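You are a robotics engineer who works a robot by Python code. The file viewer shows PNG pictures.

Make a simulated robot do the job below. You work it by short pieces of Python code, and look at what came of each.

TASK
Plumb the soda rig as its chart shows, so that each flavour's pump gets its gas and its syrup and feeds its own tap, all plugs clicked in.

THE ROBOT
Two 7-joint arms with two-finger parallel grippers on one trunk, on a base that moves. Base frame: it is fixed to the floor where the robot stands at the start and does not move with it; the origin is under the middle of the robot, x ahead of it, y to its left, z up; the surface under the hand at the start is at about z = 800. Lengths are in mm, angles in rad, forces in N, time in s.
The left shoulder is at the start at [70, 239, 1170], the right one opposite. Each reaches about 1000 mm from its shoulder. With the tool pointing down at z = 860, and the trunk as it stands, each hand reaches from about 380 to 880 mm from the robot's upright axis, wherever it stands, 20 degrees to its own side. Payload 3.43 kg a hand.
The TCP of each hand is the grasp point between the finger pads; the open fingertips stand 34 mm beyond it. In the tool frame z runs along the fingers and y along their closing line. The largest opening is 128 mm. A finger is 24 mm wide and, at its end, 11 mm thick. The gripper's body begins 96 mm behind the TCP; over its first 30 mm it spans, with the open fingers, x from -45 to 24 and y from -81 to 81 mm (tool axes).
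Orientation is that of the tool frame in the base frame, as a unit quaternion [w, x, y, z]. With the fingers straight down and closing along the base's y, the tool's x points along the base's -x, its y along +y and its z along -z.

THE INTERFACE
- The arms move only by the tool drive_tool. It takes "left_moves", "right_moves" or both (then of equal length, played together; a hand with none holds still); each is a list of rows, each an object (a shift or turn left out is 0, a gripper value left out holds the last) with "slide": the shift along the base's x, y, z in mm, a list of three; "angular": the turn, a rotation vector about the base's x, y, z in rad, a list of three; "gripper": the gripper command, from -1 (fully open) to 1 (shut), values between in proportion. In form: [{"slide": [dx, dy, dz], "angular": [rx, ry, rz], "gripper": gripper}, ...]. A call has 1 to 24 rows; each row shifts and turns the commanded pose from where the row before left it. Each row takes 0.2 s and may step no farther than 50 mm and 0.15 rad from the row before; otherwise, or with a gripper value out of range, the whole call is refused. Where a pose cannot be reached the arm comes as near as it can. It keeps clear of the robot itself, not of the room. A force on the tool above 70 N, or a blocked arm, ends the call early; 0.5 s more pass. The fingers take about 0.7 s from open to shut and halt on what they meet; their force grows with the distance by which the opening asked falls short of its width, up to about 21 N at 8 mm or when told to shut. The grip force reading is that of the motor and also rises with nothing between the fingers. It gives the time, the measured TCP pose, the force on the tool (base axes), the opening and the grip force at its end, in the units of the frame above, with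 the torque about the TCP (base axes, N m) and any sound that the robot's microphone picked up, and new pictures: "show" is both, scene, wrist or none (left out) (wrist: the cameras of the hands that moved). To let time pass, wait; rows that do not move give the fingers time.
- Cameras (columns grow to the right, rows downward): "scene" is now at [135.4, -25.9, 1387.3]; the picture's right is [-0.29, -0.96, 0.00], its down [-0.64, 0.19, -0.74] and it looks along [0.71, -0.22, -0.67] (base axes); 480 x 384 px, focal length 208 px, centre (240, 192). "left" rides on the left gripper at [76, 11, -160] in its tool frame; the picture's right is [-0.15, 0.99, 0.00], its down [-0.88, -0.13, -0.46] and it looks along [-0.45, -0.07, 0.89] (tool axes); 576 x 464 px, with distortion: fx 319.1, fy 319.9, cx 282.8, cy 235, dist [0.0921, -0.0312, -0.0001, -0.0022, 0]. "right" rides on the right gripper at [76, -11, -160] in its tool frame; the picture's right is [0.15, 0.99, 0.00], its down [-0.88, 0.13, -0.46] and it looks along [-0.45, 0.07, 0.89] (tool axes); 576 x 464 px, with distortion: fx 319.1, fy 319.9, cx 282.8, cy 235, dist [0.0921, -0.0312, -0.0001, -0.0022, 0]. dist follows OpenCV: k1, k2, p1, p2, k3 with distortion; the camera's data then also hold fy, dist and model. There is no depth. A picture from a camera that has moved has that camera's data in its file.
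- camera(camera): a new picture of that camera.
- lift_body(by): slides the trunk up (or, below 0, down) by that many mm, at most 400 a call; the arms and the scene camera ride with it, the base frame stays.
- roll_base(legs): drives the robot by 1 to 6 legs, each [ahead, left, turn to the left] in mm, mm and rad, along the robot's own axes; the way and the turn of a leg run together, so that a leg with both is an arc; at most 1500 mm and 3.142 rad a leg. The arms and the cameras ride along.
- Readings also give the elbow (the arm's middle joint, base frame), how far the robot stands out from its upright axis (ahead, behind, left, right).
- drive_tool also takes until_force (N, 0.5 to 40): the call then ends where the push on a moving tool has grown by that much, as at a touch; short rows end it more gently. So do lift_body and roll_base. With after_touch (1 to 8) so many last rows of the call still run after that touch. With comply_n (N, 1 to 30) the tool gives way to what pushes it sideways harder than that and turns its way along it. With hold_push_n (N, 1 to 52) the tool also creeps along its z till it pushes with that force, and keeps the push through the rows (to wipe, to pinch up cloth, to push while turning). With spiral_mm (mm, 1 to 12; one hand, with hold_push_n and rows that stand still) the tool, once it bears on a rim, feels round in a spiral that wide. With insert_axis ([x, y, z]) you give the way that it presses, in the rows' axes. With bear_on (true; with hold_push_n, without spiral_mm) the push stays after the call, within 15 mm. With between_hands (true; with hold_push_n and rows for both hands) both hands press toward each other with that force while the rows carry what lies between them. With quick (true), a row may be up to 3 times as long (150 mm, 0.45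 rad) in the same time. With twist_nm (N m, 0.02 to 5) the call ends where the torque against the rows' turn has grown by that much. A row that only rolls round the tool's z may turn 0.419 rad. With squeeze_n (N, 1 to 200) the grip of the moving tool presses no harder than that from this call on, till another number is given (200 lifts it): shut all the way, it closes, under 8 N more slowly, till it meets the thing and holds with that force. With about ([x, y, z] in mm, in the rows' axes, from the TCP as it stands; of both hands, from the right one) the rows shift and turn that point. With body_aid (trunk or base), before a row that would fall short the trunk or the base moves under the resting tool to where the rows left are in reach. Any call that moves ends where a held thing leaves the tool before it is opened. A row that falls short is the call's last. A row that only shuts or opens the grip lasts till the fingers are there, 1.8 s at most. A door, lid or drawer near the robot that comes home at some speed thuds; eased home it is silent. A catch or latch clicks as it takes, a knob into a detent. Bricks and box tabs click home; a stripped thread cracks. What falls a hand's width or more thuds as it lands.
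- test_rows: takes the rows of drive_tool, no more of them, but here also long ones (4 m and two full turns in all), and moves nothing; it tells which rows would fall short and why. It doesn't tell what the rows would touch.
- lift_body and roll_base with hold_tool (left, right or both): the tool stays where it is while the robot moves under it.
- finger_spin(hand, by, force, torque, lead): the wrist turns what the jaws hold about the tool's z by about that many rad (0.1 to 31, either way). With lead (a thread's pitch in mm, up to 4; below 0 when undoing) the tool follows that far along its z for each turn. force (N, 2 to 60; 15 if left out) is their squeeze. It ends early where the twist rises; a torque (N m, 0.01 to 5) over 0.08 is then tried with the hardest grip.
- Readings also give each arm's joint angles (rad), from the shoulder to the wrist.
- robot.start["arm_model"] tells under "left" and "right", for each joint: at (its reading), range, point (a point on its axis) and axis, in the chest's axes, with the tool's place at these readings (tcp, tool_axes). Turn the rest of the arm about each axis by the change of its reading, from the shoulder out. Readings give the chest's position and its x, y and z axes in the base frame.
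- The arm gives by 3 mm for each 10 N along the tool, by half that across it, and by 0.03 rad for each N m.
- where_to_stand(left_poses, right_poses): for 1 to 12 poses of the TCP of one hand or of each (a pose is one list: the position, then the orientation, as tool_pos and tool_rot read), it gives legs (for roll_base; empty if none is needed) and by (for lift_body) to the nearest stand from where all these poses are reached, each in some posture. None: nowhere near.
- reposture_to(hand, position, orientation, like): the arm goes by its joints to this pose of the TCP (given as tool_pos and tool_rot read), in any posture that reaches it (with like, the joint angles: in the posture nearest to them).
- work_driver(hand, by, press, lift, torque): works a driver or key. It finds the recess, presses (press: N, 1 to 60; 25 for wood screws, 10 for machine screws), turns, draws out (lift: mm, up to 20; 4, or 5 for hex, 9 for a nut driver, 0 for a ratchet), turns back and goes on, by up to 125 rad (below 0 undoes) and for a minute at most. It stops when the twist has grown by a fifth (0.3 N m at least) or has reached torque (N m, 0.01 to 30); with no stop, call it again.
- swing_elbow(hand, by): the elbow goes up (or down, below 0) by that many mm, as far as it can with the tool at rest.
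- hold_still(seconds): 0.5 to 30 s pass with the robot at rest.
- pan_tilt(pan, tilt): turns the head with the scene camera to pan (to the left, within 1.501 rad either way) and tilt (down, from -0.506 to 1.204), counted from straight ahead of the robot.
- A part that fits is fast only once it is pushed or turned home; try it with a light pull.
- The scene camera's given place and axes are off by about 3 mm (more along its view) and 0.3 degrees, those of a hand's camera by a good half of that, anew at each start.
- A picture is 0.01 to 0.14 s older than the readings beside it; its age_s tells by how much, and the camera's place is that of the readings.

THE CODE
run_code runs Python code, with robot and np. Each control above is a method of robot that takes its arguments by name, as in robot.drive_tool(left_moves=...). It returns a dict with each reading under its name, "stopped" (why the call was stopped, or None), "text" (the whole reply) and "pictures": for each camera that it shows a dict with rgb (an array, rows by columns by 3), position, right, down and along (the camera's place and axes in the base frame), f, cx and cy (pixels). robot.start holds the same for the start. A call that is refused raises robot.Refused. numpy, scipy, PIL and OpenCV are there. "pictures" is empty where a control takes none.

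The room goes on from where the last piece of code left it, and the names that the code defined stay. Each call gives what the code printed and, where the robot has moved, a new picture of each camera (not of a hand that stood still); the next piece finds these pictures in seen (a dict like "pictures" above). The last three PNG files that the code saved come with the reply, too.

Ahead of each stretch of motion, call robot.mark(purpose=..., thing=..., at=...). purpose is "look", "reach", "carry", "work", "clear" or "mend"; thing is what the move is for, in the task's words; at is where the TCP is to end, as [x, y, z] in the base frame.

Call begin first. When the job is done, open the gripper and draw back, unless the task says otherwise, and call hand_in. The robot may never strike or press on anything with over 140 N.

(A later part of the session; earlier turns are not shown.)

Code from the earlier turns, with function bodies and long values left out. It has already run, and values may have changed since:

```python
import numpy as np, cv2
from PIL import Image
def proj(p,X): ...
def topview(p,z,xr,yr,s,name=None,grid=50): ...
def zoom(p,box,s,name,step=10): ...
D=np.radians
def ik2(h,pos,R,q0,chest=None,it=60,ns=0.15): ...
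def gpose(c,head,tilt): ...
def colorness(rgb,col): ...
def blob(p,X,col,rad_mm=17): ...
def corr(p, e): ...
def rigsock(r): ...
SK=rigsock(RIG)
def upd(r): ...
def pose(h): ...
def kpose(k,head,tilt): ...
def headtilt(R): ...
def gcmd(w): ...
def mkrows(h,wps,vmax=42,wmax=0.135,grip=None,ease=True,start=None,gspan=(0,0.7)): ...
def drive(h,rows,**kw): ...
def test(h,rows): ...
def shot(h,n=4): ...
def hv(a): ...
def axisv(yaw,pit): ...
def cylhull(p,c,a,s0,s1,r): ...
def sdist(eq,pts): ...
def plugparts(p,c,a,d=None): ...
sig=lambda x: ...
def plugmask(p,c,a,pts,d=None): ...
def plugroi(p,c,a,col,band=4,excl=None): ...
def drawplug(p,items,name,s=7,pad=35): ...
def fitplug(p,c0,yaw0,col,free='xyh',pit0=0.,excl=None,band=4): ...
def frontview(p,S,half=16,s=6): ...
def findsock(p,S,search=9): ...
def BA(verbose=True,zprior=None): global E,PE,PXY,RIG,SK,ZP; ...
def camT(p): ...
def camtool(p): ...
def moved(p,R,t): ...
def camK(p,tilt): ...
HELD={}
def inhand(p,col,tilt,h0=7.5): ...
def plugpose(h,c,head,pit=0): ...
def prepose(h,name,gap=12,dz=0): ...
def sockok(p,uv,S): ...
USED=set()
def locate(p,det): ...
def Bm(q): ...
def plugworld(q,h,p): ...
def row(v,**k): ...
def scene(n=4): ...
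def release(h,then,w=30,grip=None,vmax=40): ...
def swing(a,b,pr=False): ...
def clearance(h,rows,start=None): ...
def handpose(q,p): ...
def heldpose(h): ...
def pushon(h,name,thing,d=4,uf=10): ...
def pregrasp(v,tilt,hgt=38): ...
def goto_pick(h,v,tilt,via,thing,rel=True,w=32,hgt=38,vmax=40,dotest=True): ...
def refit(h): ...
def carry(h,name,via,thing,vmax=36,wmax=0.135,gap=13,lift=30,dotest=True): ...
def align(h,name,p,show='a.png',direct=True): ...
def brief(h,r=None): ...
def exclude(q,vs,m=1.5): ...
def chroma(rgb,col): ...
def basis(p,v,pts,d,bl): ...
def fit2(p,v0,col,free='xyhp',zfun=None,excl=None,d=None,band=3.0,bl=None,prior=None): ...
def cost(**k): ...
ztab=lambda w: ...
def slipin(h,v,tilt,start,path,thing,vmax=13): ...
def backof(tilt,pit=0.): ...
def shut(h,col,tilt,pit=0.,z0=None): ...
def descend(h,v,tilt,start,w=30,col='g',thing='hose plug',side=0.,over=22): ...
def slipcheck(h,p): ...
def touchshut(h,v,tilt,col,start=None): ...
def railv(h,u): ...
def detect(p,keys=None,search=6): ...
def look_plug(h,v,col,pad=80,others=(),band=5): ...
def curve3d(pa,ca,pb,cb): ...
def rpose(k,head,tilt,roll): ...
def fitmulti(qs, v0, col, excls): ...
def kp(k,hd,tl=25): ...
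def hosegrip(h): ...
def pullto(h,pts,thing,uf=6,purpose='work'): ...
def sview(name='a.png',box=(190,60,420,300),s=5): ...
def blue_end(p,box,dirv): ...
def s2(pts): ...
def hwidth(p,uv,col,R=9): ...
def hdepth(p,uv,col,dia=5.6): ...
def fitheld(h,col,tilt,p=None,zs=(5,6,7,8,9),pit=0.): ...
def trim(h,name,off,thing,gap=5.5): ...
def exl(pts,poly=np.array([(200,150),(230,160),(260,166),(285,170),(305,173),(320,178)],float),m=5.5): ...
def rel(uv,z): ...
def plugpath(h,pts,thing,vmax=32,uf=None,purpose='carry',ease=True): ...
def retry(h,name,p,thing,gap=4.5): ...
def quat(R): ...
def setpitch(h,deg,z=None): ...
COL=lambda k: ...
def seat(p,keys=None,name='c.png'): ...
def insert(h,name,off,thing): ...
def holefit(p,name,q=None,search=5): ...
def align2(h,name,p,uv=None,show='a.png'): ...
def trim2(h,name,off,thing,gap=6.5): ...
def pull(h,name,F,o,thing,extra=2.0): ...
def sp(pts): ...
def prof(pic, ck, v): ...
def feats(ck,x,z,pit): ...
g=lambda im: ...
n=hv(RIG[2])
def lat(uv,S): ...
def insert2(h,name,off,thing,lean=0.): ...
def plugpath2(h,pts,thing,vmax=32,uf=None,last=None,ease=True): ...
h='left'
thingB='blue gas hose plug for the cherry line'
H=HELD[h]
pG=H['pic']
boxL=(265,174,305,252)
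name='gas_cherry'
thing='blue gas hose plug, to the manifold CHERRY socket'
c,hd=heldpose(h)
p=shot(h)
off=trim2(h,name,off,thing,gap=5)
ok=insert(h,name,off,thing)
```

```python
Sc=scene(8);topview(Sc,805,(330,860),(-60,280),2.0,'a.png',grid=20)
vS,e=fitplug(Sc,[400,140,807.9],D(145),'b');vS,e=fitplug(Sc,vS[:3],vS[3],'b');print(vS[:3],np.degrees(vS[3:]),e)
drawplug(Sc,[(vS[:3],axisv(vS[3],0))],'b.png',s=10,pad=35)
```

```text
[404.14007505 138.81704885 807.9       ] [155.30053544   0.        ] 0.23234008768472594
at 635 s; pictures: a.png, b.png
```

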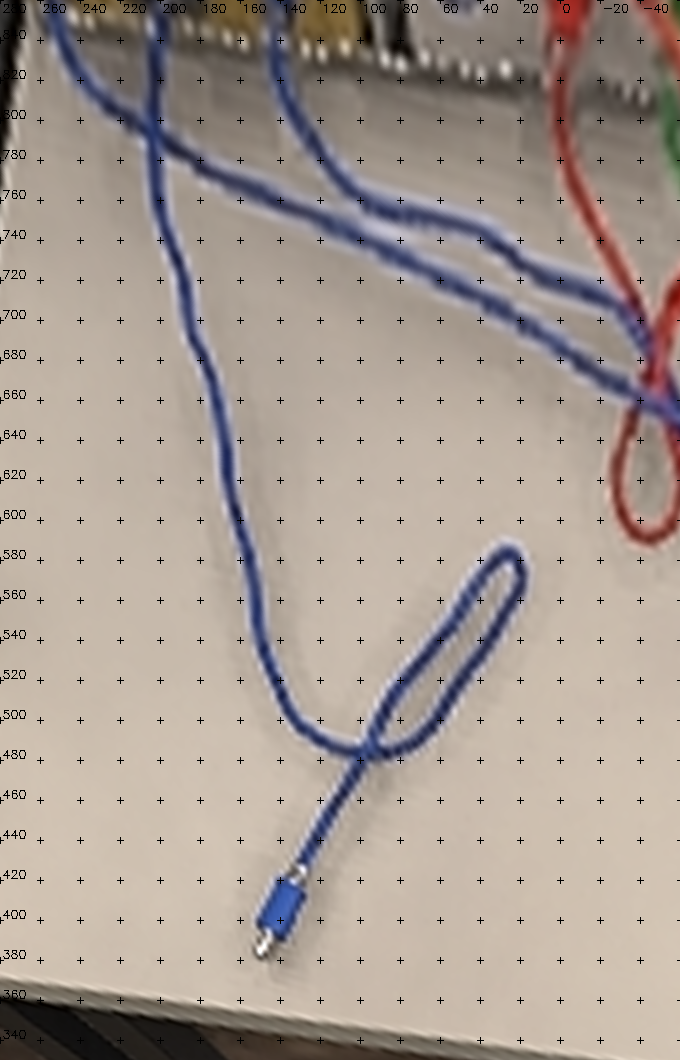

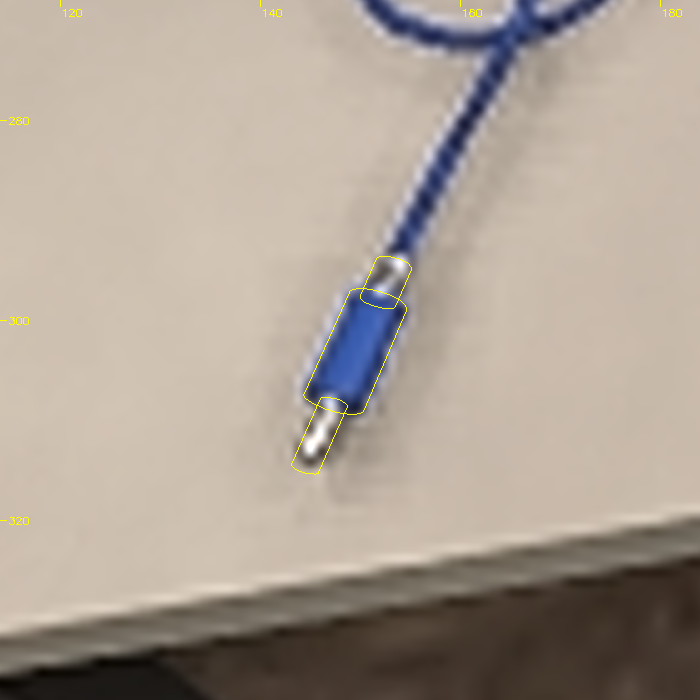

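```python
T=D(28);vS[4]=0
r=goto_pick(h,vS,T,[(735,185,925,15,25),(600,165,945,75,25),(470,140,905,135,27)],thingB,rel=True,w=30,hgt=40)
vb,e,hp,q=look_plug(h,vS,'b',pad=80)
Image.fromarray(zoom(g(q['rgb']),(255,132,305,215),12,None,5)).save('a.png')
```

```text
24 rows
  body clear of rig face 30, of table 150
test: every row is in reach
left t=636.5 corner=[809.1 180.5 841.7] head=-7.7 tilt=24.0 roll=0.3 F=[1.4, 1.0, 0.5] open=32.3 q=[ 1.5   0.51 -1.66  1.35 -1.91  1.13 -2.35] elbow=[456.7, 419.2, 1139.7] stopped=
left t=641.7 corner=[410.  134.5 841.8] head=155.1 tilt=28.2 roll=-0.4 F=[0.0, 0.2, 0.3] open=31.0 q=[ 1.72  0.44 -2.01  2.   -1.17  1.43  0.99] elbow=[468.9, 393.7, 1217.5] stopped=
  sockets {} shift [0. 0. 0.]
  plug [404.9 138.8 808.5] heading, pitch [154.2   3. ] fit 0.069
at 642 s; pictures: scene, left, b.png, a.png
```

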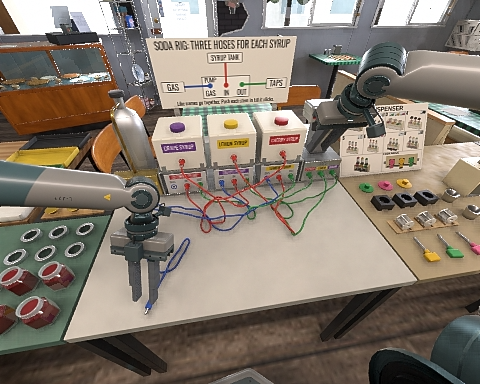

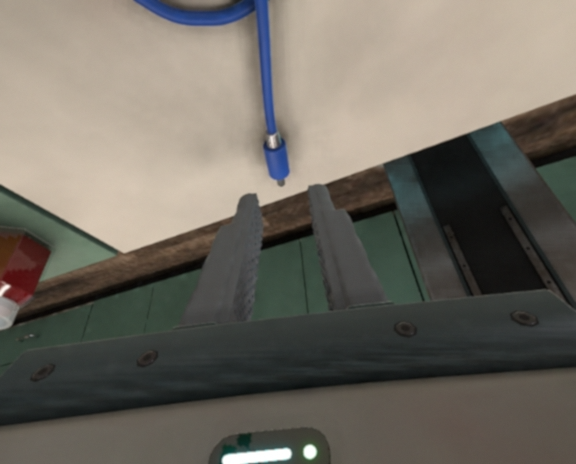

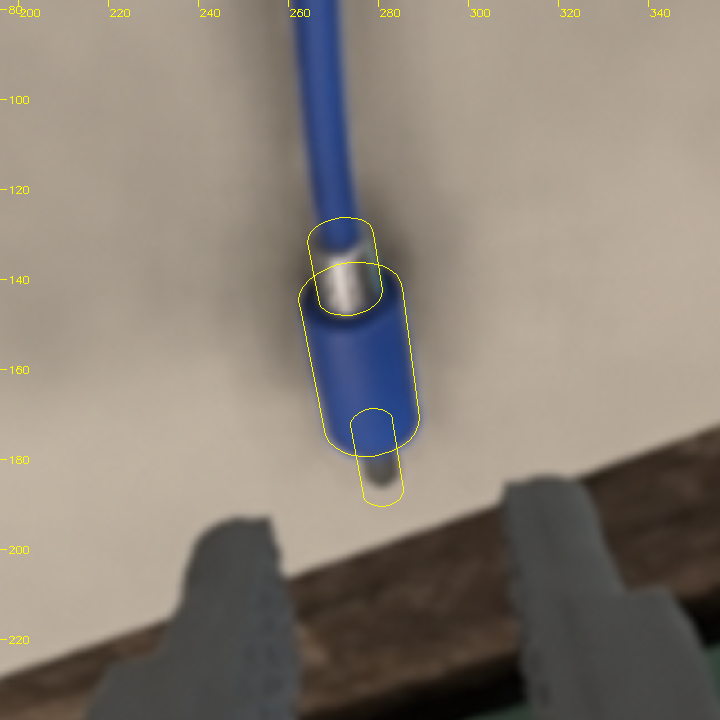

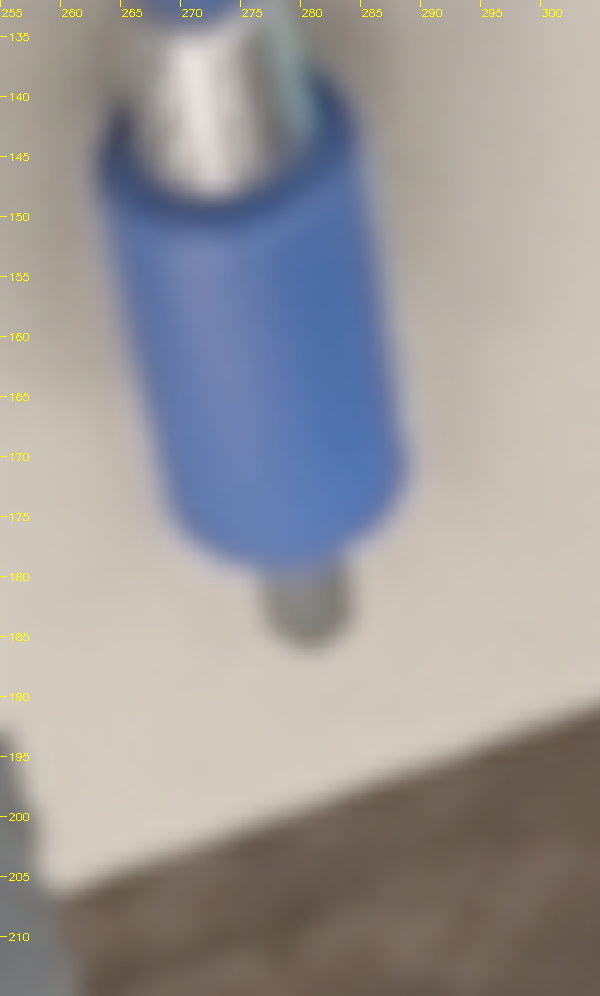

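```python
vb[4]=0;vb[2]=807.9
ok=descend(h,vb,T,hp,w=28,col='b',thing=thingB);print(ok,HELD[h]['v'])
if ok:
    H=HELD[h];pG=H['pic'];ck0=camK(pG,T)
    for pit in (-3,0,3): print(pit,feats(ck0,H['v'][0],7.7,D(pit)).round(1))
    Image.fromarray(zoom(g(pG['rgb']),boxL,13,None,5)).save('a.png')
```

```text
body clear of rig face 230, of table 112
left t=642.8 corner=[418.3 133.2 802.7] head=154.3 tilt=28.0 roll=0.1 F=[0.0, -0.5, -0.6] open=28.4 q=[ 1.65  0.42 -2.03  1.95 -1.23  1.4   0.95] elbow=[474.2, 386.9, 1188.7] stopped=
left t=644.4 corner=[418.2 131.4 800. ] head=154.3 tilt=28.0 roll=0.1 F=[0.1, 0.4, -0.4] open=28.4 q=[ 1.65  0.42 -2.03  1.94 -1.24  1.4   0.95] elbow=[474.4, 387.4, 1188.5] stopped=
   extra {'a touch in row 4; it went on from row 5': ''}
left t=645.0 corner=[419.8 131.7 801.2] head=154.3 tilt=28.0 roll=0.1 F=[-0.4, 0.3, -0.1] open=14.8 q=[ 1.65  0.42 -2.03  1.94 -1.24  1.4   0.95] elbow=[472.4, 388.5, 1187.3] stopped=
in hand (from corner): [12.7   0.09  7.7 ] pitch 0.0 fit 0.086 | free [12.7  0.1  7.7] [-0.2  2.3] 0.077
True [12.69600453  0.05676843  7.7         0.          0.        ]
-3 [195.  209.  189.1 230.9 237.3]
0 [193.2 207.7 188.7 231.4 238.9]
3 [191.5 206.4 188.4 231.8 240.4]
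at 645 s; pictures: scene, left, a.png
```

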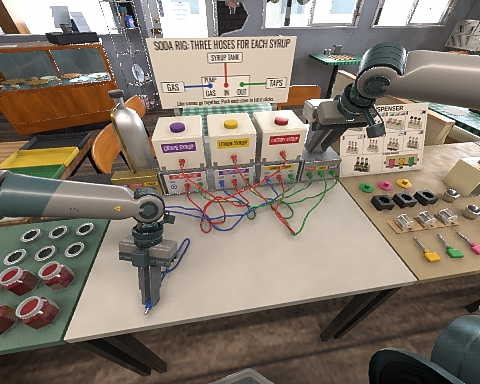

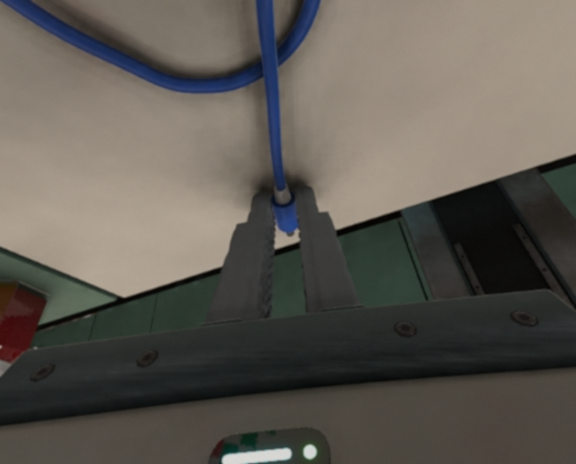

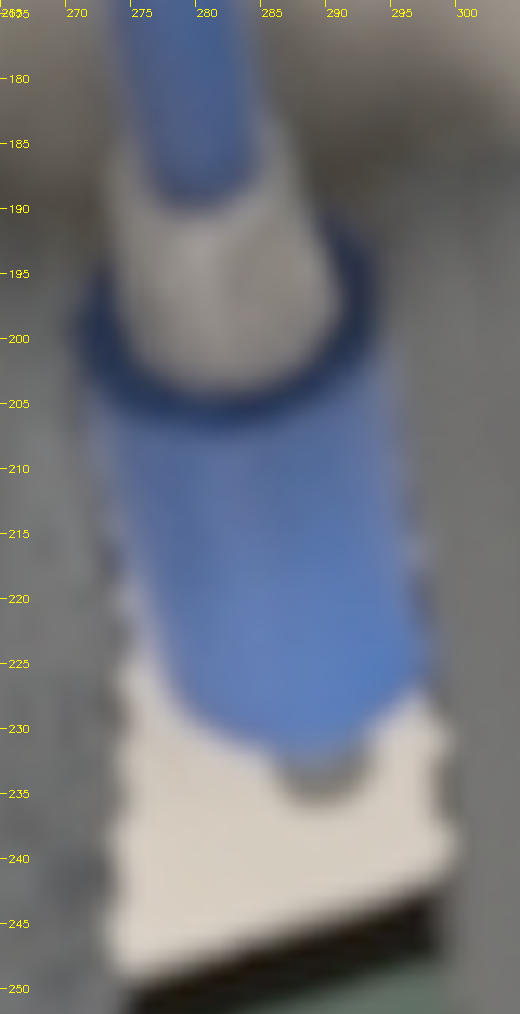

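```python
setpitch(h,0.5,z=7.2);H['v2']=H['v'].copy()
name='cherry_gas';thing='blue gas hose plug, to the cherry pump GAS socket'
c,hd=heldpose(h)
r=plugpath2(h,[(c[0]+3,c[1]+3,835,152,0),(455,172,868,122,0),(560,178,888,75,0),(680,130,895,28,0),(758,64,890,-2,0)],thing,vmax=34,last=prepose(h,name,11))
p=shot(h);Image.fromarray(np.hstack([zoom(g(pG['rgb']),boxL,13,None,5),zoom(g(p['rgb']),boxL,13,None,5)])).save('b.png')
off=align2(h,name,p)
```

```text
held [13.3  0.   7.2] 0.5 0.083
24 rows
  body clear of rig face 62, of table 126
test: every row is in reach
left t=650.4 corner=[760.1  51.9 837.6] head=-8.1 tilt=27.3 roll=0.2 F=[0.2, -0.5, 0.3] open=14.9 q=[ 1.7   0.3  -2.01  1.51 -1.92  0.97 -1.89] elbow=[485.1, 341.5, 1211.2] stopped=
  hole at [292.2 251.7] predicted [293.2 250.3]
  sockets {'cherry_gas': [0.1, -0.1]} shift [ 0.6 -0.9  0. ]
  cherry_gas: gap 16.4, need left -0.5, up 3.8; plug yaw -0.2 pitch -0.2
at 650 s; pictures: scene, left, b.png, a.png
```

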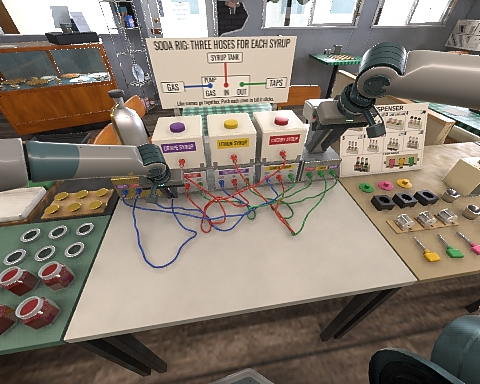

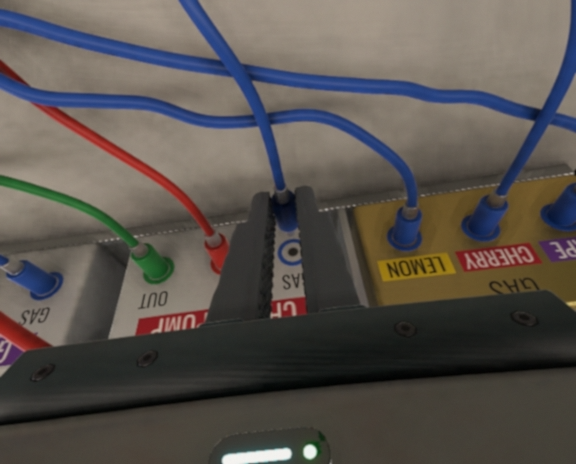

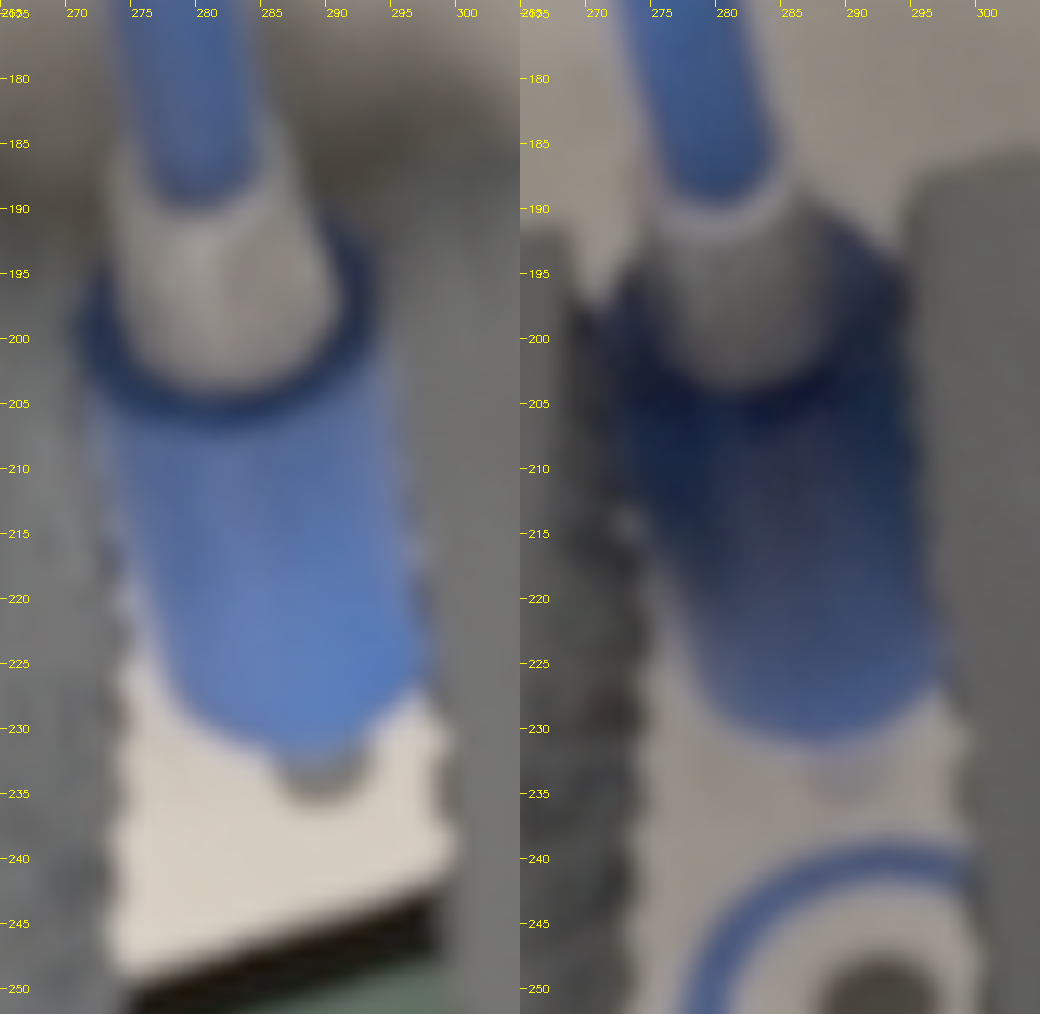

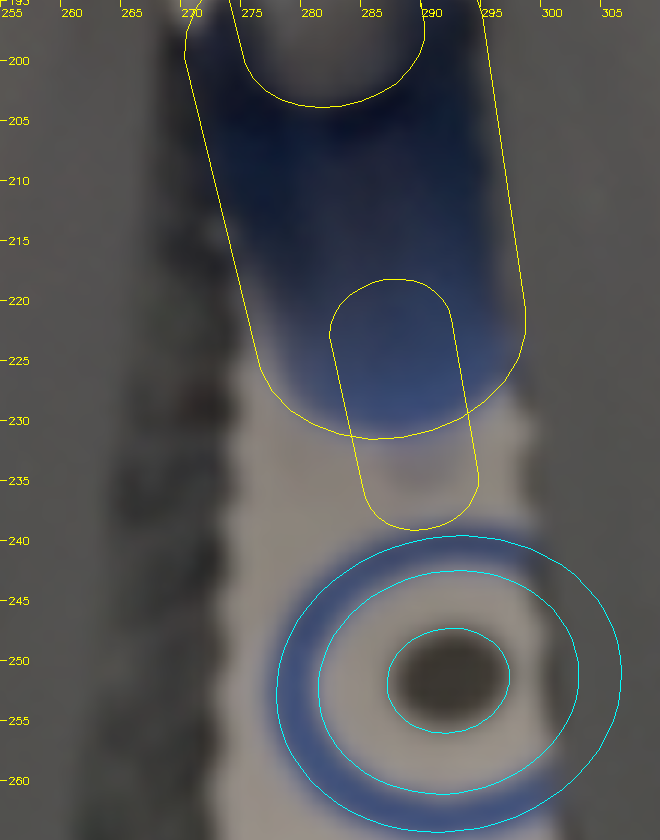

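```python
off=trim2(h,name,off,thing,gap=6)
```

```text
left t=651.3 corner=[771.8  51.5 843.4] head=-8.1 tilt=27.2 roll=0.3 F=[0.0, 0.0, -0.4] open=14.8 q=[ 1.7   0.3  -2.    1.47 -1.89  0.97 -1.93] elbow=[487.5, 334.5, 1211.3] stopped=
  sockets {'cherry_gas': [0.0, -0.0]} shift [ 0.3 -0.5 -0. ]
  cherry_gas: gap 6.1, need left -0.9, up -1.7; plug yaw -0.1 pitch -0.2
at 651 s; pictures: scene, left, c.png
```

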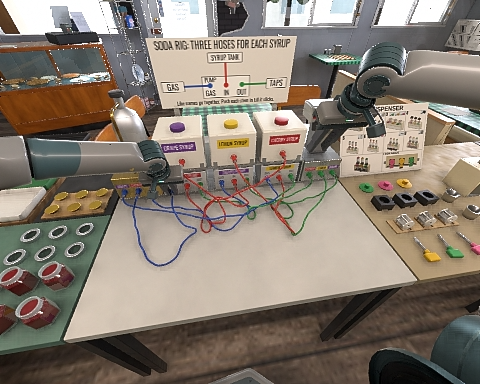

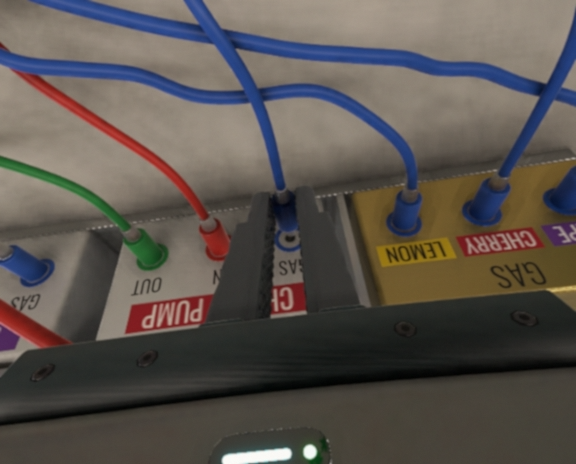

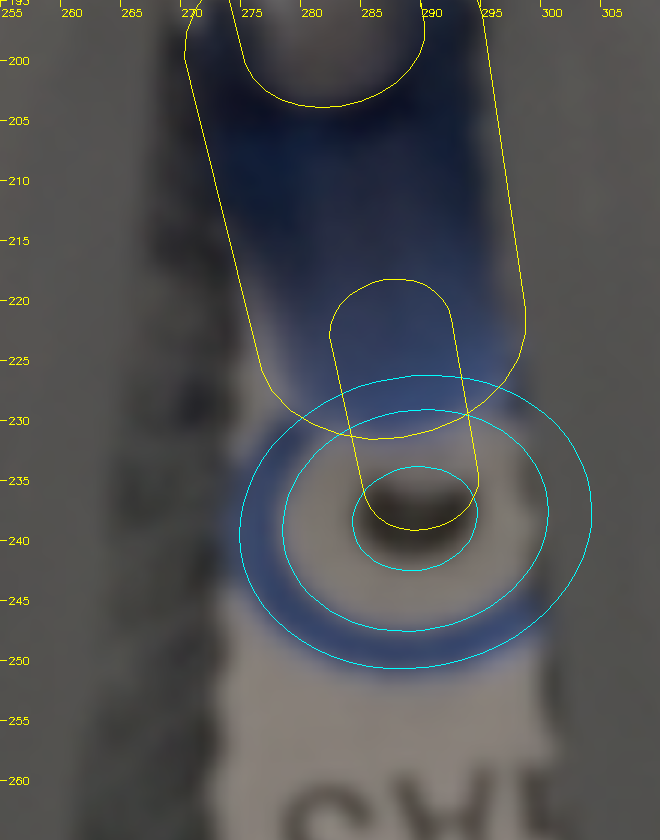

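```python
ok=insert(h,name,off,thing);print(ok,len(USED))
```

```text
left t=654.0 corner=[791.5  48.6 842.8] head=-7.9 tilt=26.3 roll=0.3 F=[-3.2, 0.7, -1.1] open=14.8 q=[ 1.68  0.26 -1.99  1.36 -1.83  0.96 -2.03] elbow=[491.2, 322.6, 1204.6] stopped=stopped in row 10 (left hand): the force on the tool changed by as much as was asked; the 
   extra {'heard': 'snap'}
  sockets {} shift [0. 0. 0.]
  cherry_gas: gap -15.8, need left 1.3, up -0.0; plug yaw -0.1 pitch -1.1
  heard snap push 3.3
left t=654.9 corner=[791.3  47.4 842.8] head=-7.9 tilt=27.5 roll=0.2 F=[4.6, -1.1, -1.3] open=14.8 q=[ 1.68  0.27 -1.99  1.39 -1.86  0.96 -1.99] elbow=[491.6, 324.6, 1203.3] stopped=
  sockets {} shift [0. 0. 0.]
  cherry_gas: gap -14.0, need left -0.8, up -0.5; plug yaw 0.1 pitch 0.0
  pull 4.7 N, moved out 1.7 heard None force stop False
False 17
at 655 s; pictures: scene, left, a.png
```

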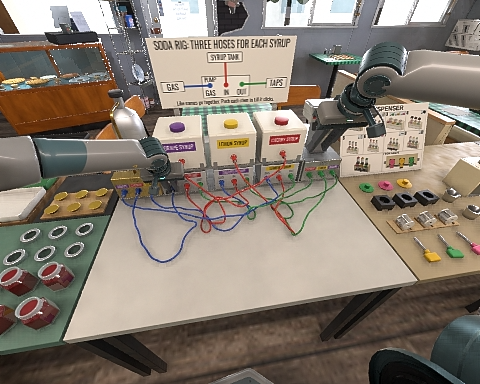

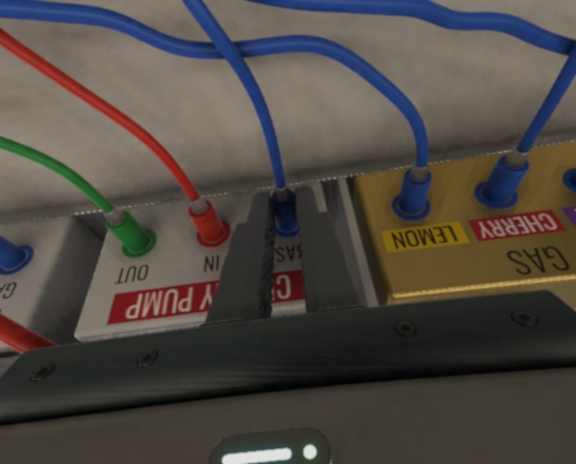

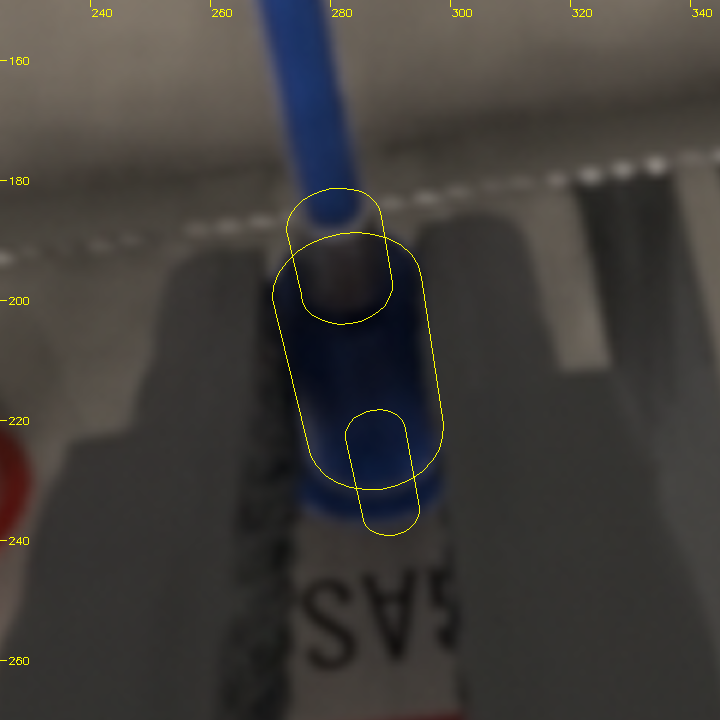

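```python
USED.add('cherry_gas')
tp=kpose((600,170,1050),D(-12),D(32))
rows=release(h,[kpose((728,75,935),D(-9),D(29)),tp],w=32,grip=70);clearance(h,rows);test(h,rows)
robot.mark(purpose='clear',thing='blue plug in the cherry pump GAS socket',at=[float(x) for x in tp[0]]);r=drive(h,rows);print(r.get('heard'))
pl=shot(h,6);seat(pl)
Sc=scene(10);Image.fromarray(zoom(Sc['rgb'],(105,110,345,280),6,None,0)).save('a.png')
Image.fromarray(zoom(Sc['rgb'],(140,30,305,115),7,None,0)).save('b.png')
```

```text
body clear of rig face 35, of table 152
test: every row is in reach
left t=658.9 corner=[ 595.8  168.3 1051.8] head=-11.9 tilt=31.8 roll=-0.2 F=[-0.9, -0.5, -0.1] open=69.7 q=[ 2.12  0.77 -1.91  2.21 -1.76  1.19 -1.85] elbow=[356.0, 514.0, 1336.5] stopped=
None
  sockets {} shift [0. 0. 0.]
at 659 s; pictures: scene, left, c.png, a.png, b.png
```

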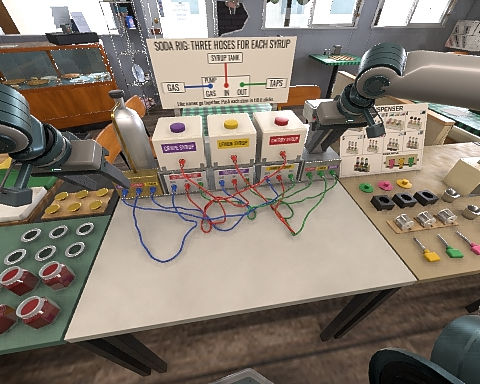

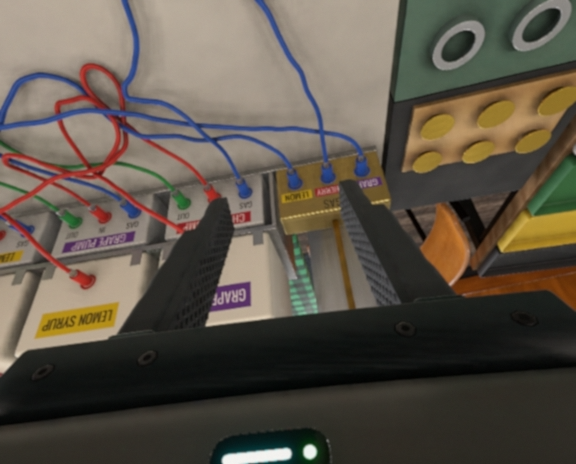

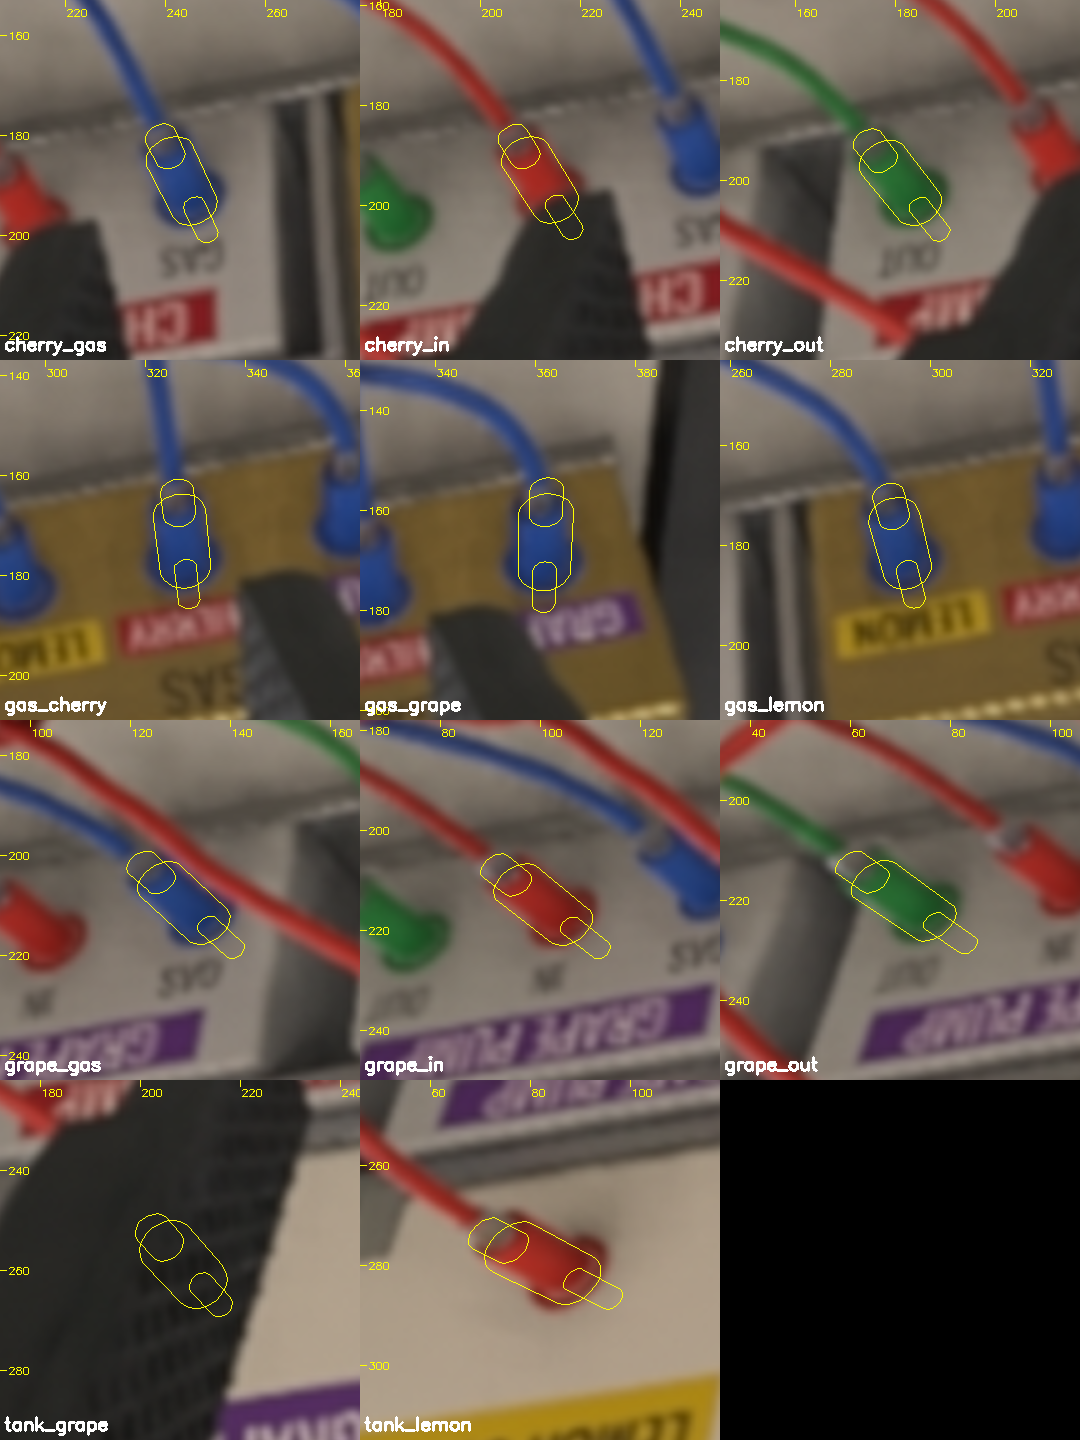

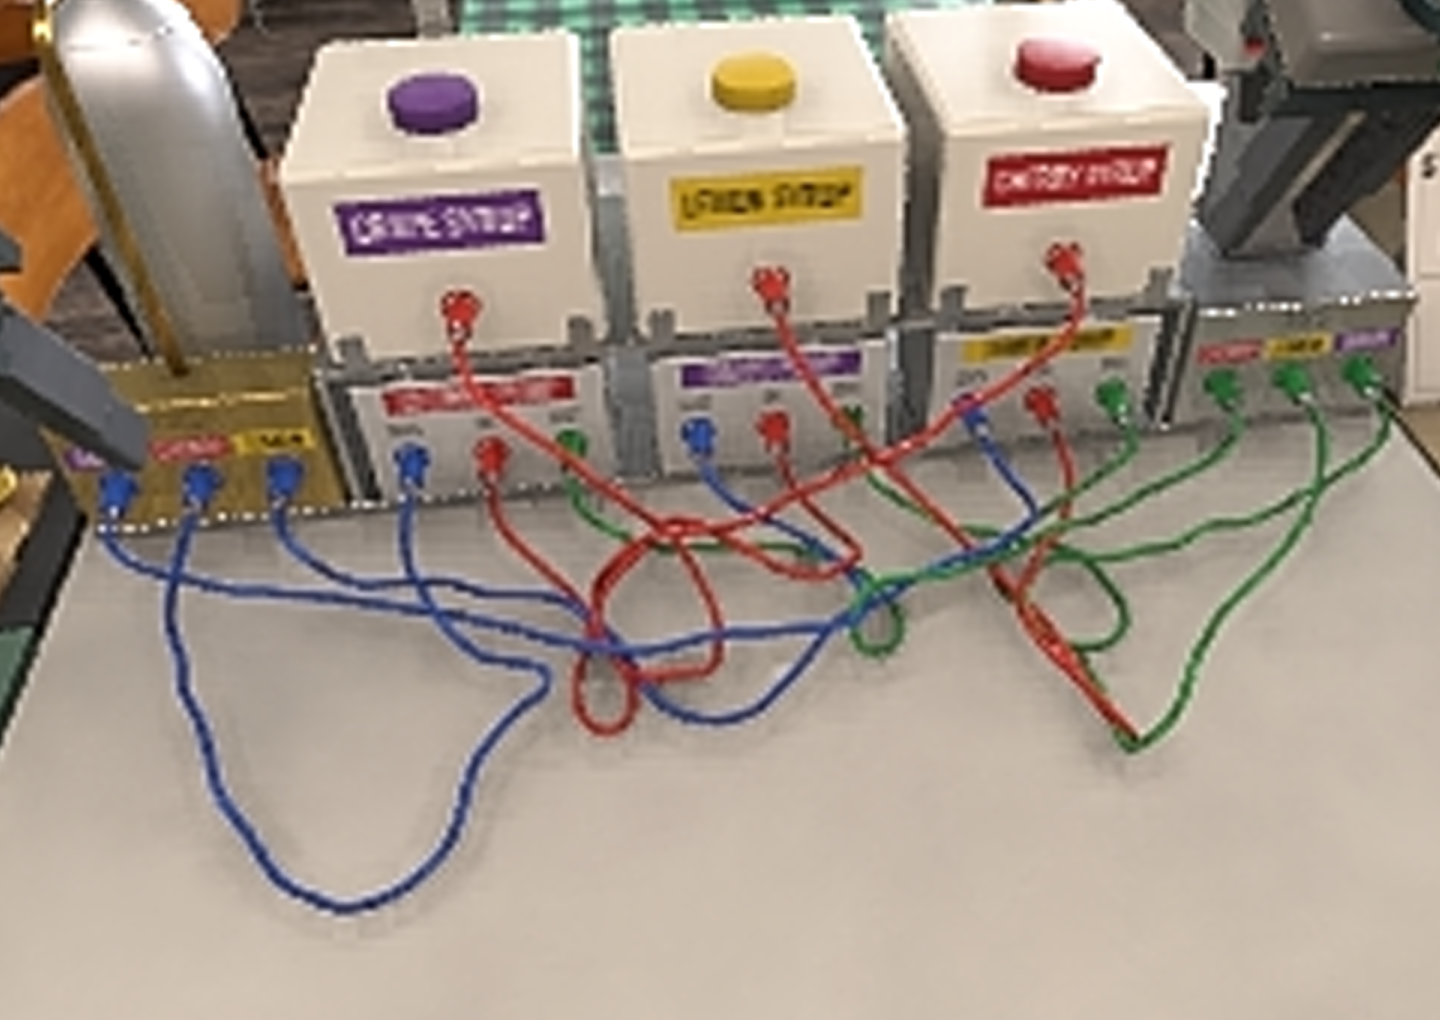

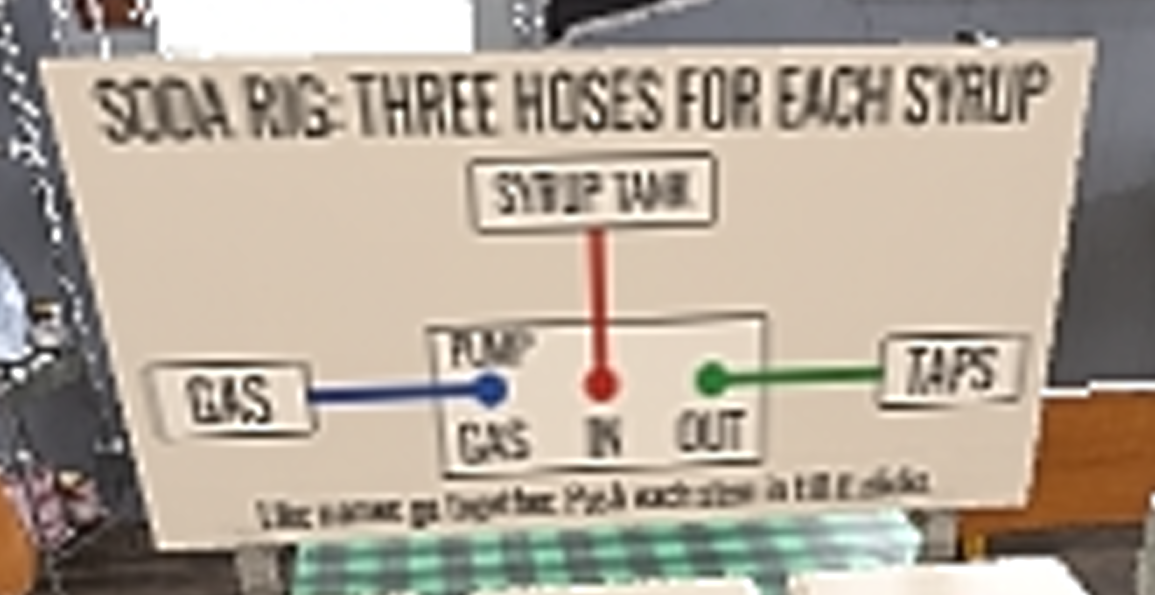

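```python
ims=[]
for nm in ('tank_grape','tank_lemon','tank_cherry'):
    u=proj(Sc,SK[nm]-n*12.5);bx=(int(u[0])-12,int(u[1])-12,int(u[0])+12,int(u[1])+14);im=zoom(Sc['rgb'],bx,16,None,0)
    for P_,_ in plugparts(Sc,SK[nm]-n*12.5,n)[:2]: cv2.polylines(im,[((P_-bx[:2])*16).round().astype(np.int32)],True,(255,255,0),1)
    ims.append(im)
Image.fromarray(np.hstack(ims)).save('a.png')
pr=shot('right',6);Image.fromarray(zoom(pr['rgb'],(90,0,576,260),3,None,0)).save('b.png')
S0=robot.start['pictures']['scene'];print(S0['position'],Sc['position'])
a=topview(S0,803,(250,1000),(-1050,750),0.7,None,grid=0);b=topview(Sc,803,(250,1000),(-1050,750),0.7,None,grid=0)
Image.fromarray(np.vstack([a,b])).save('c.png')
```

```text
[ 135.4  -25.9 1387.3] [ 135.48406688  -25.41810408 1389.56293694]
at 659 s; pictures: a.png, b.png, c.png
```

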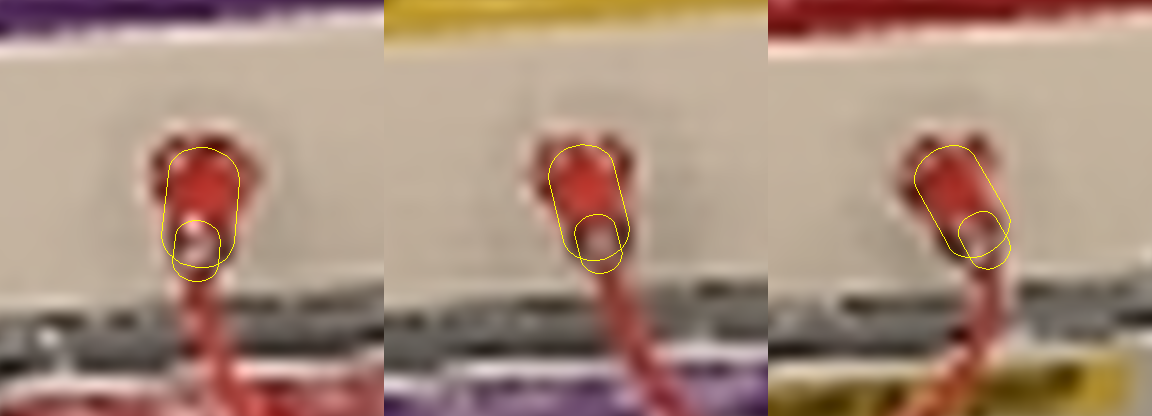

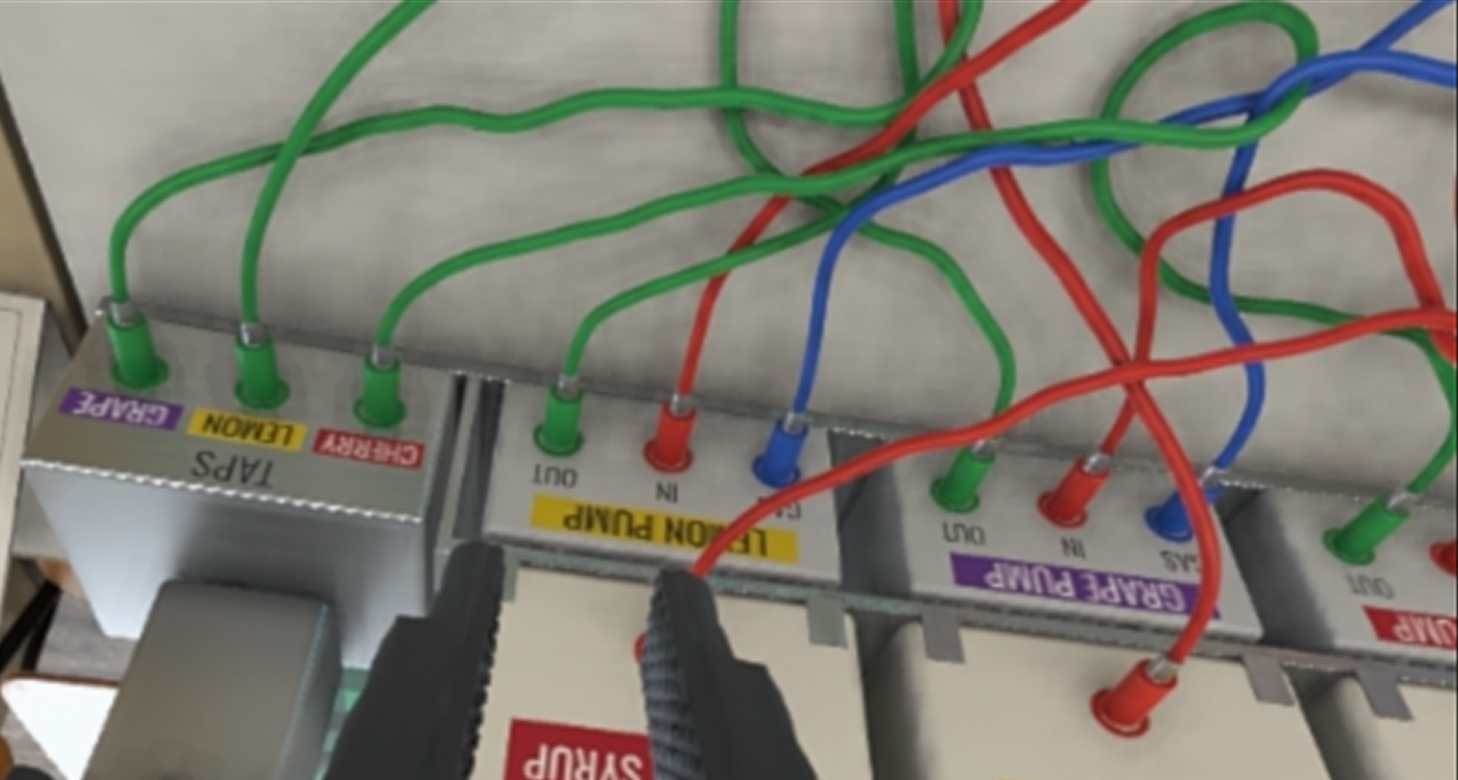

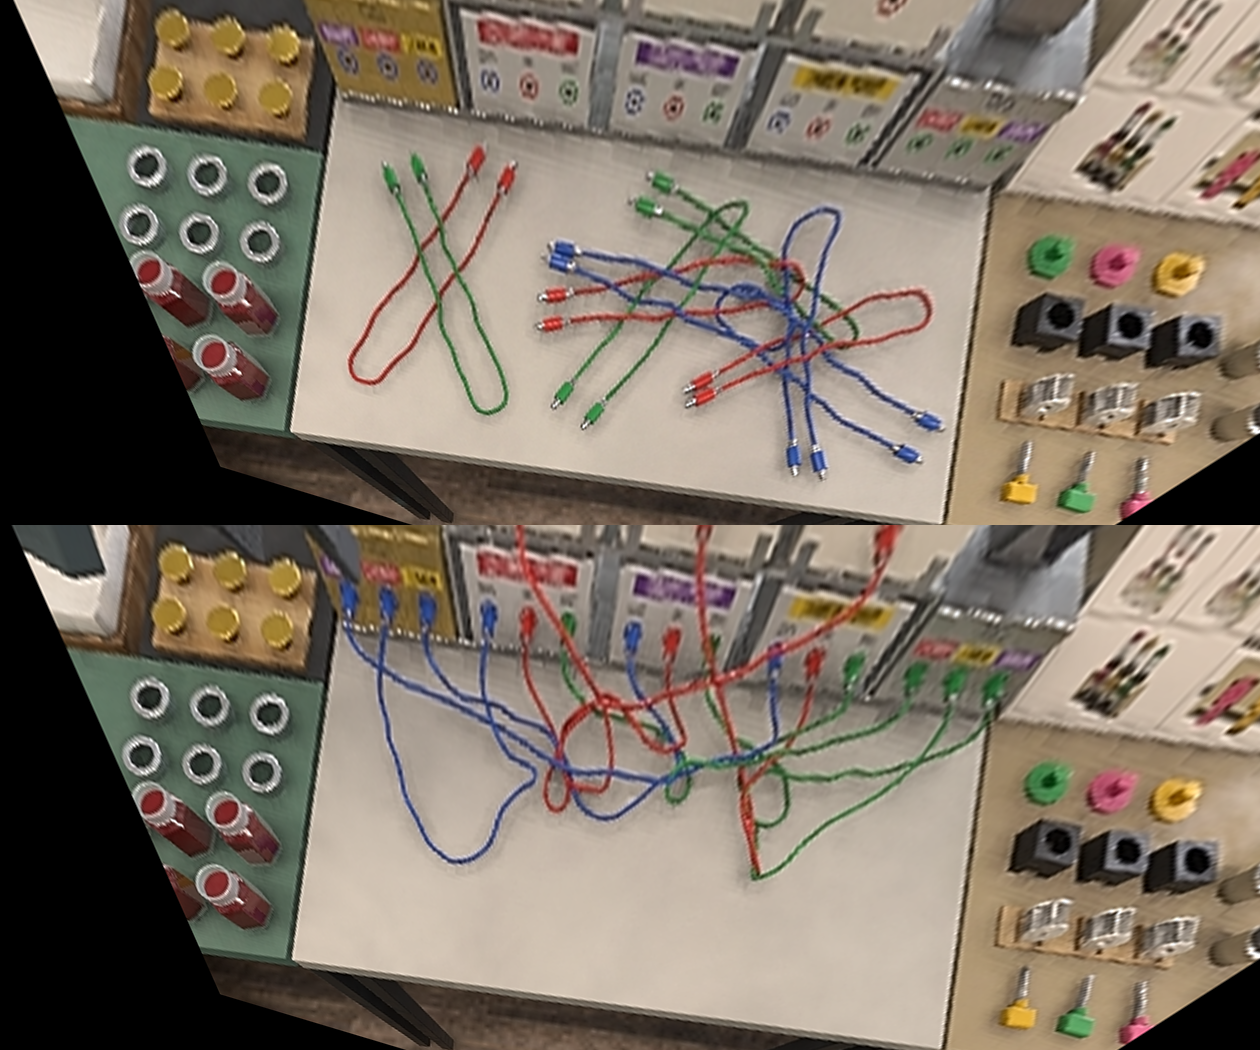

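Request:
hand_in()

```text
Handed in.
```

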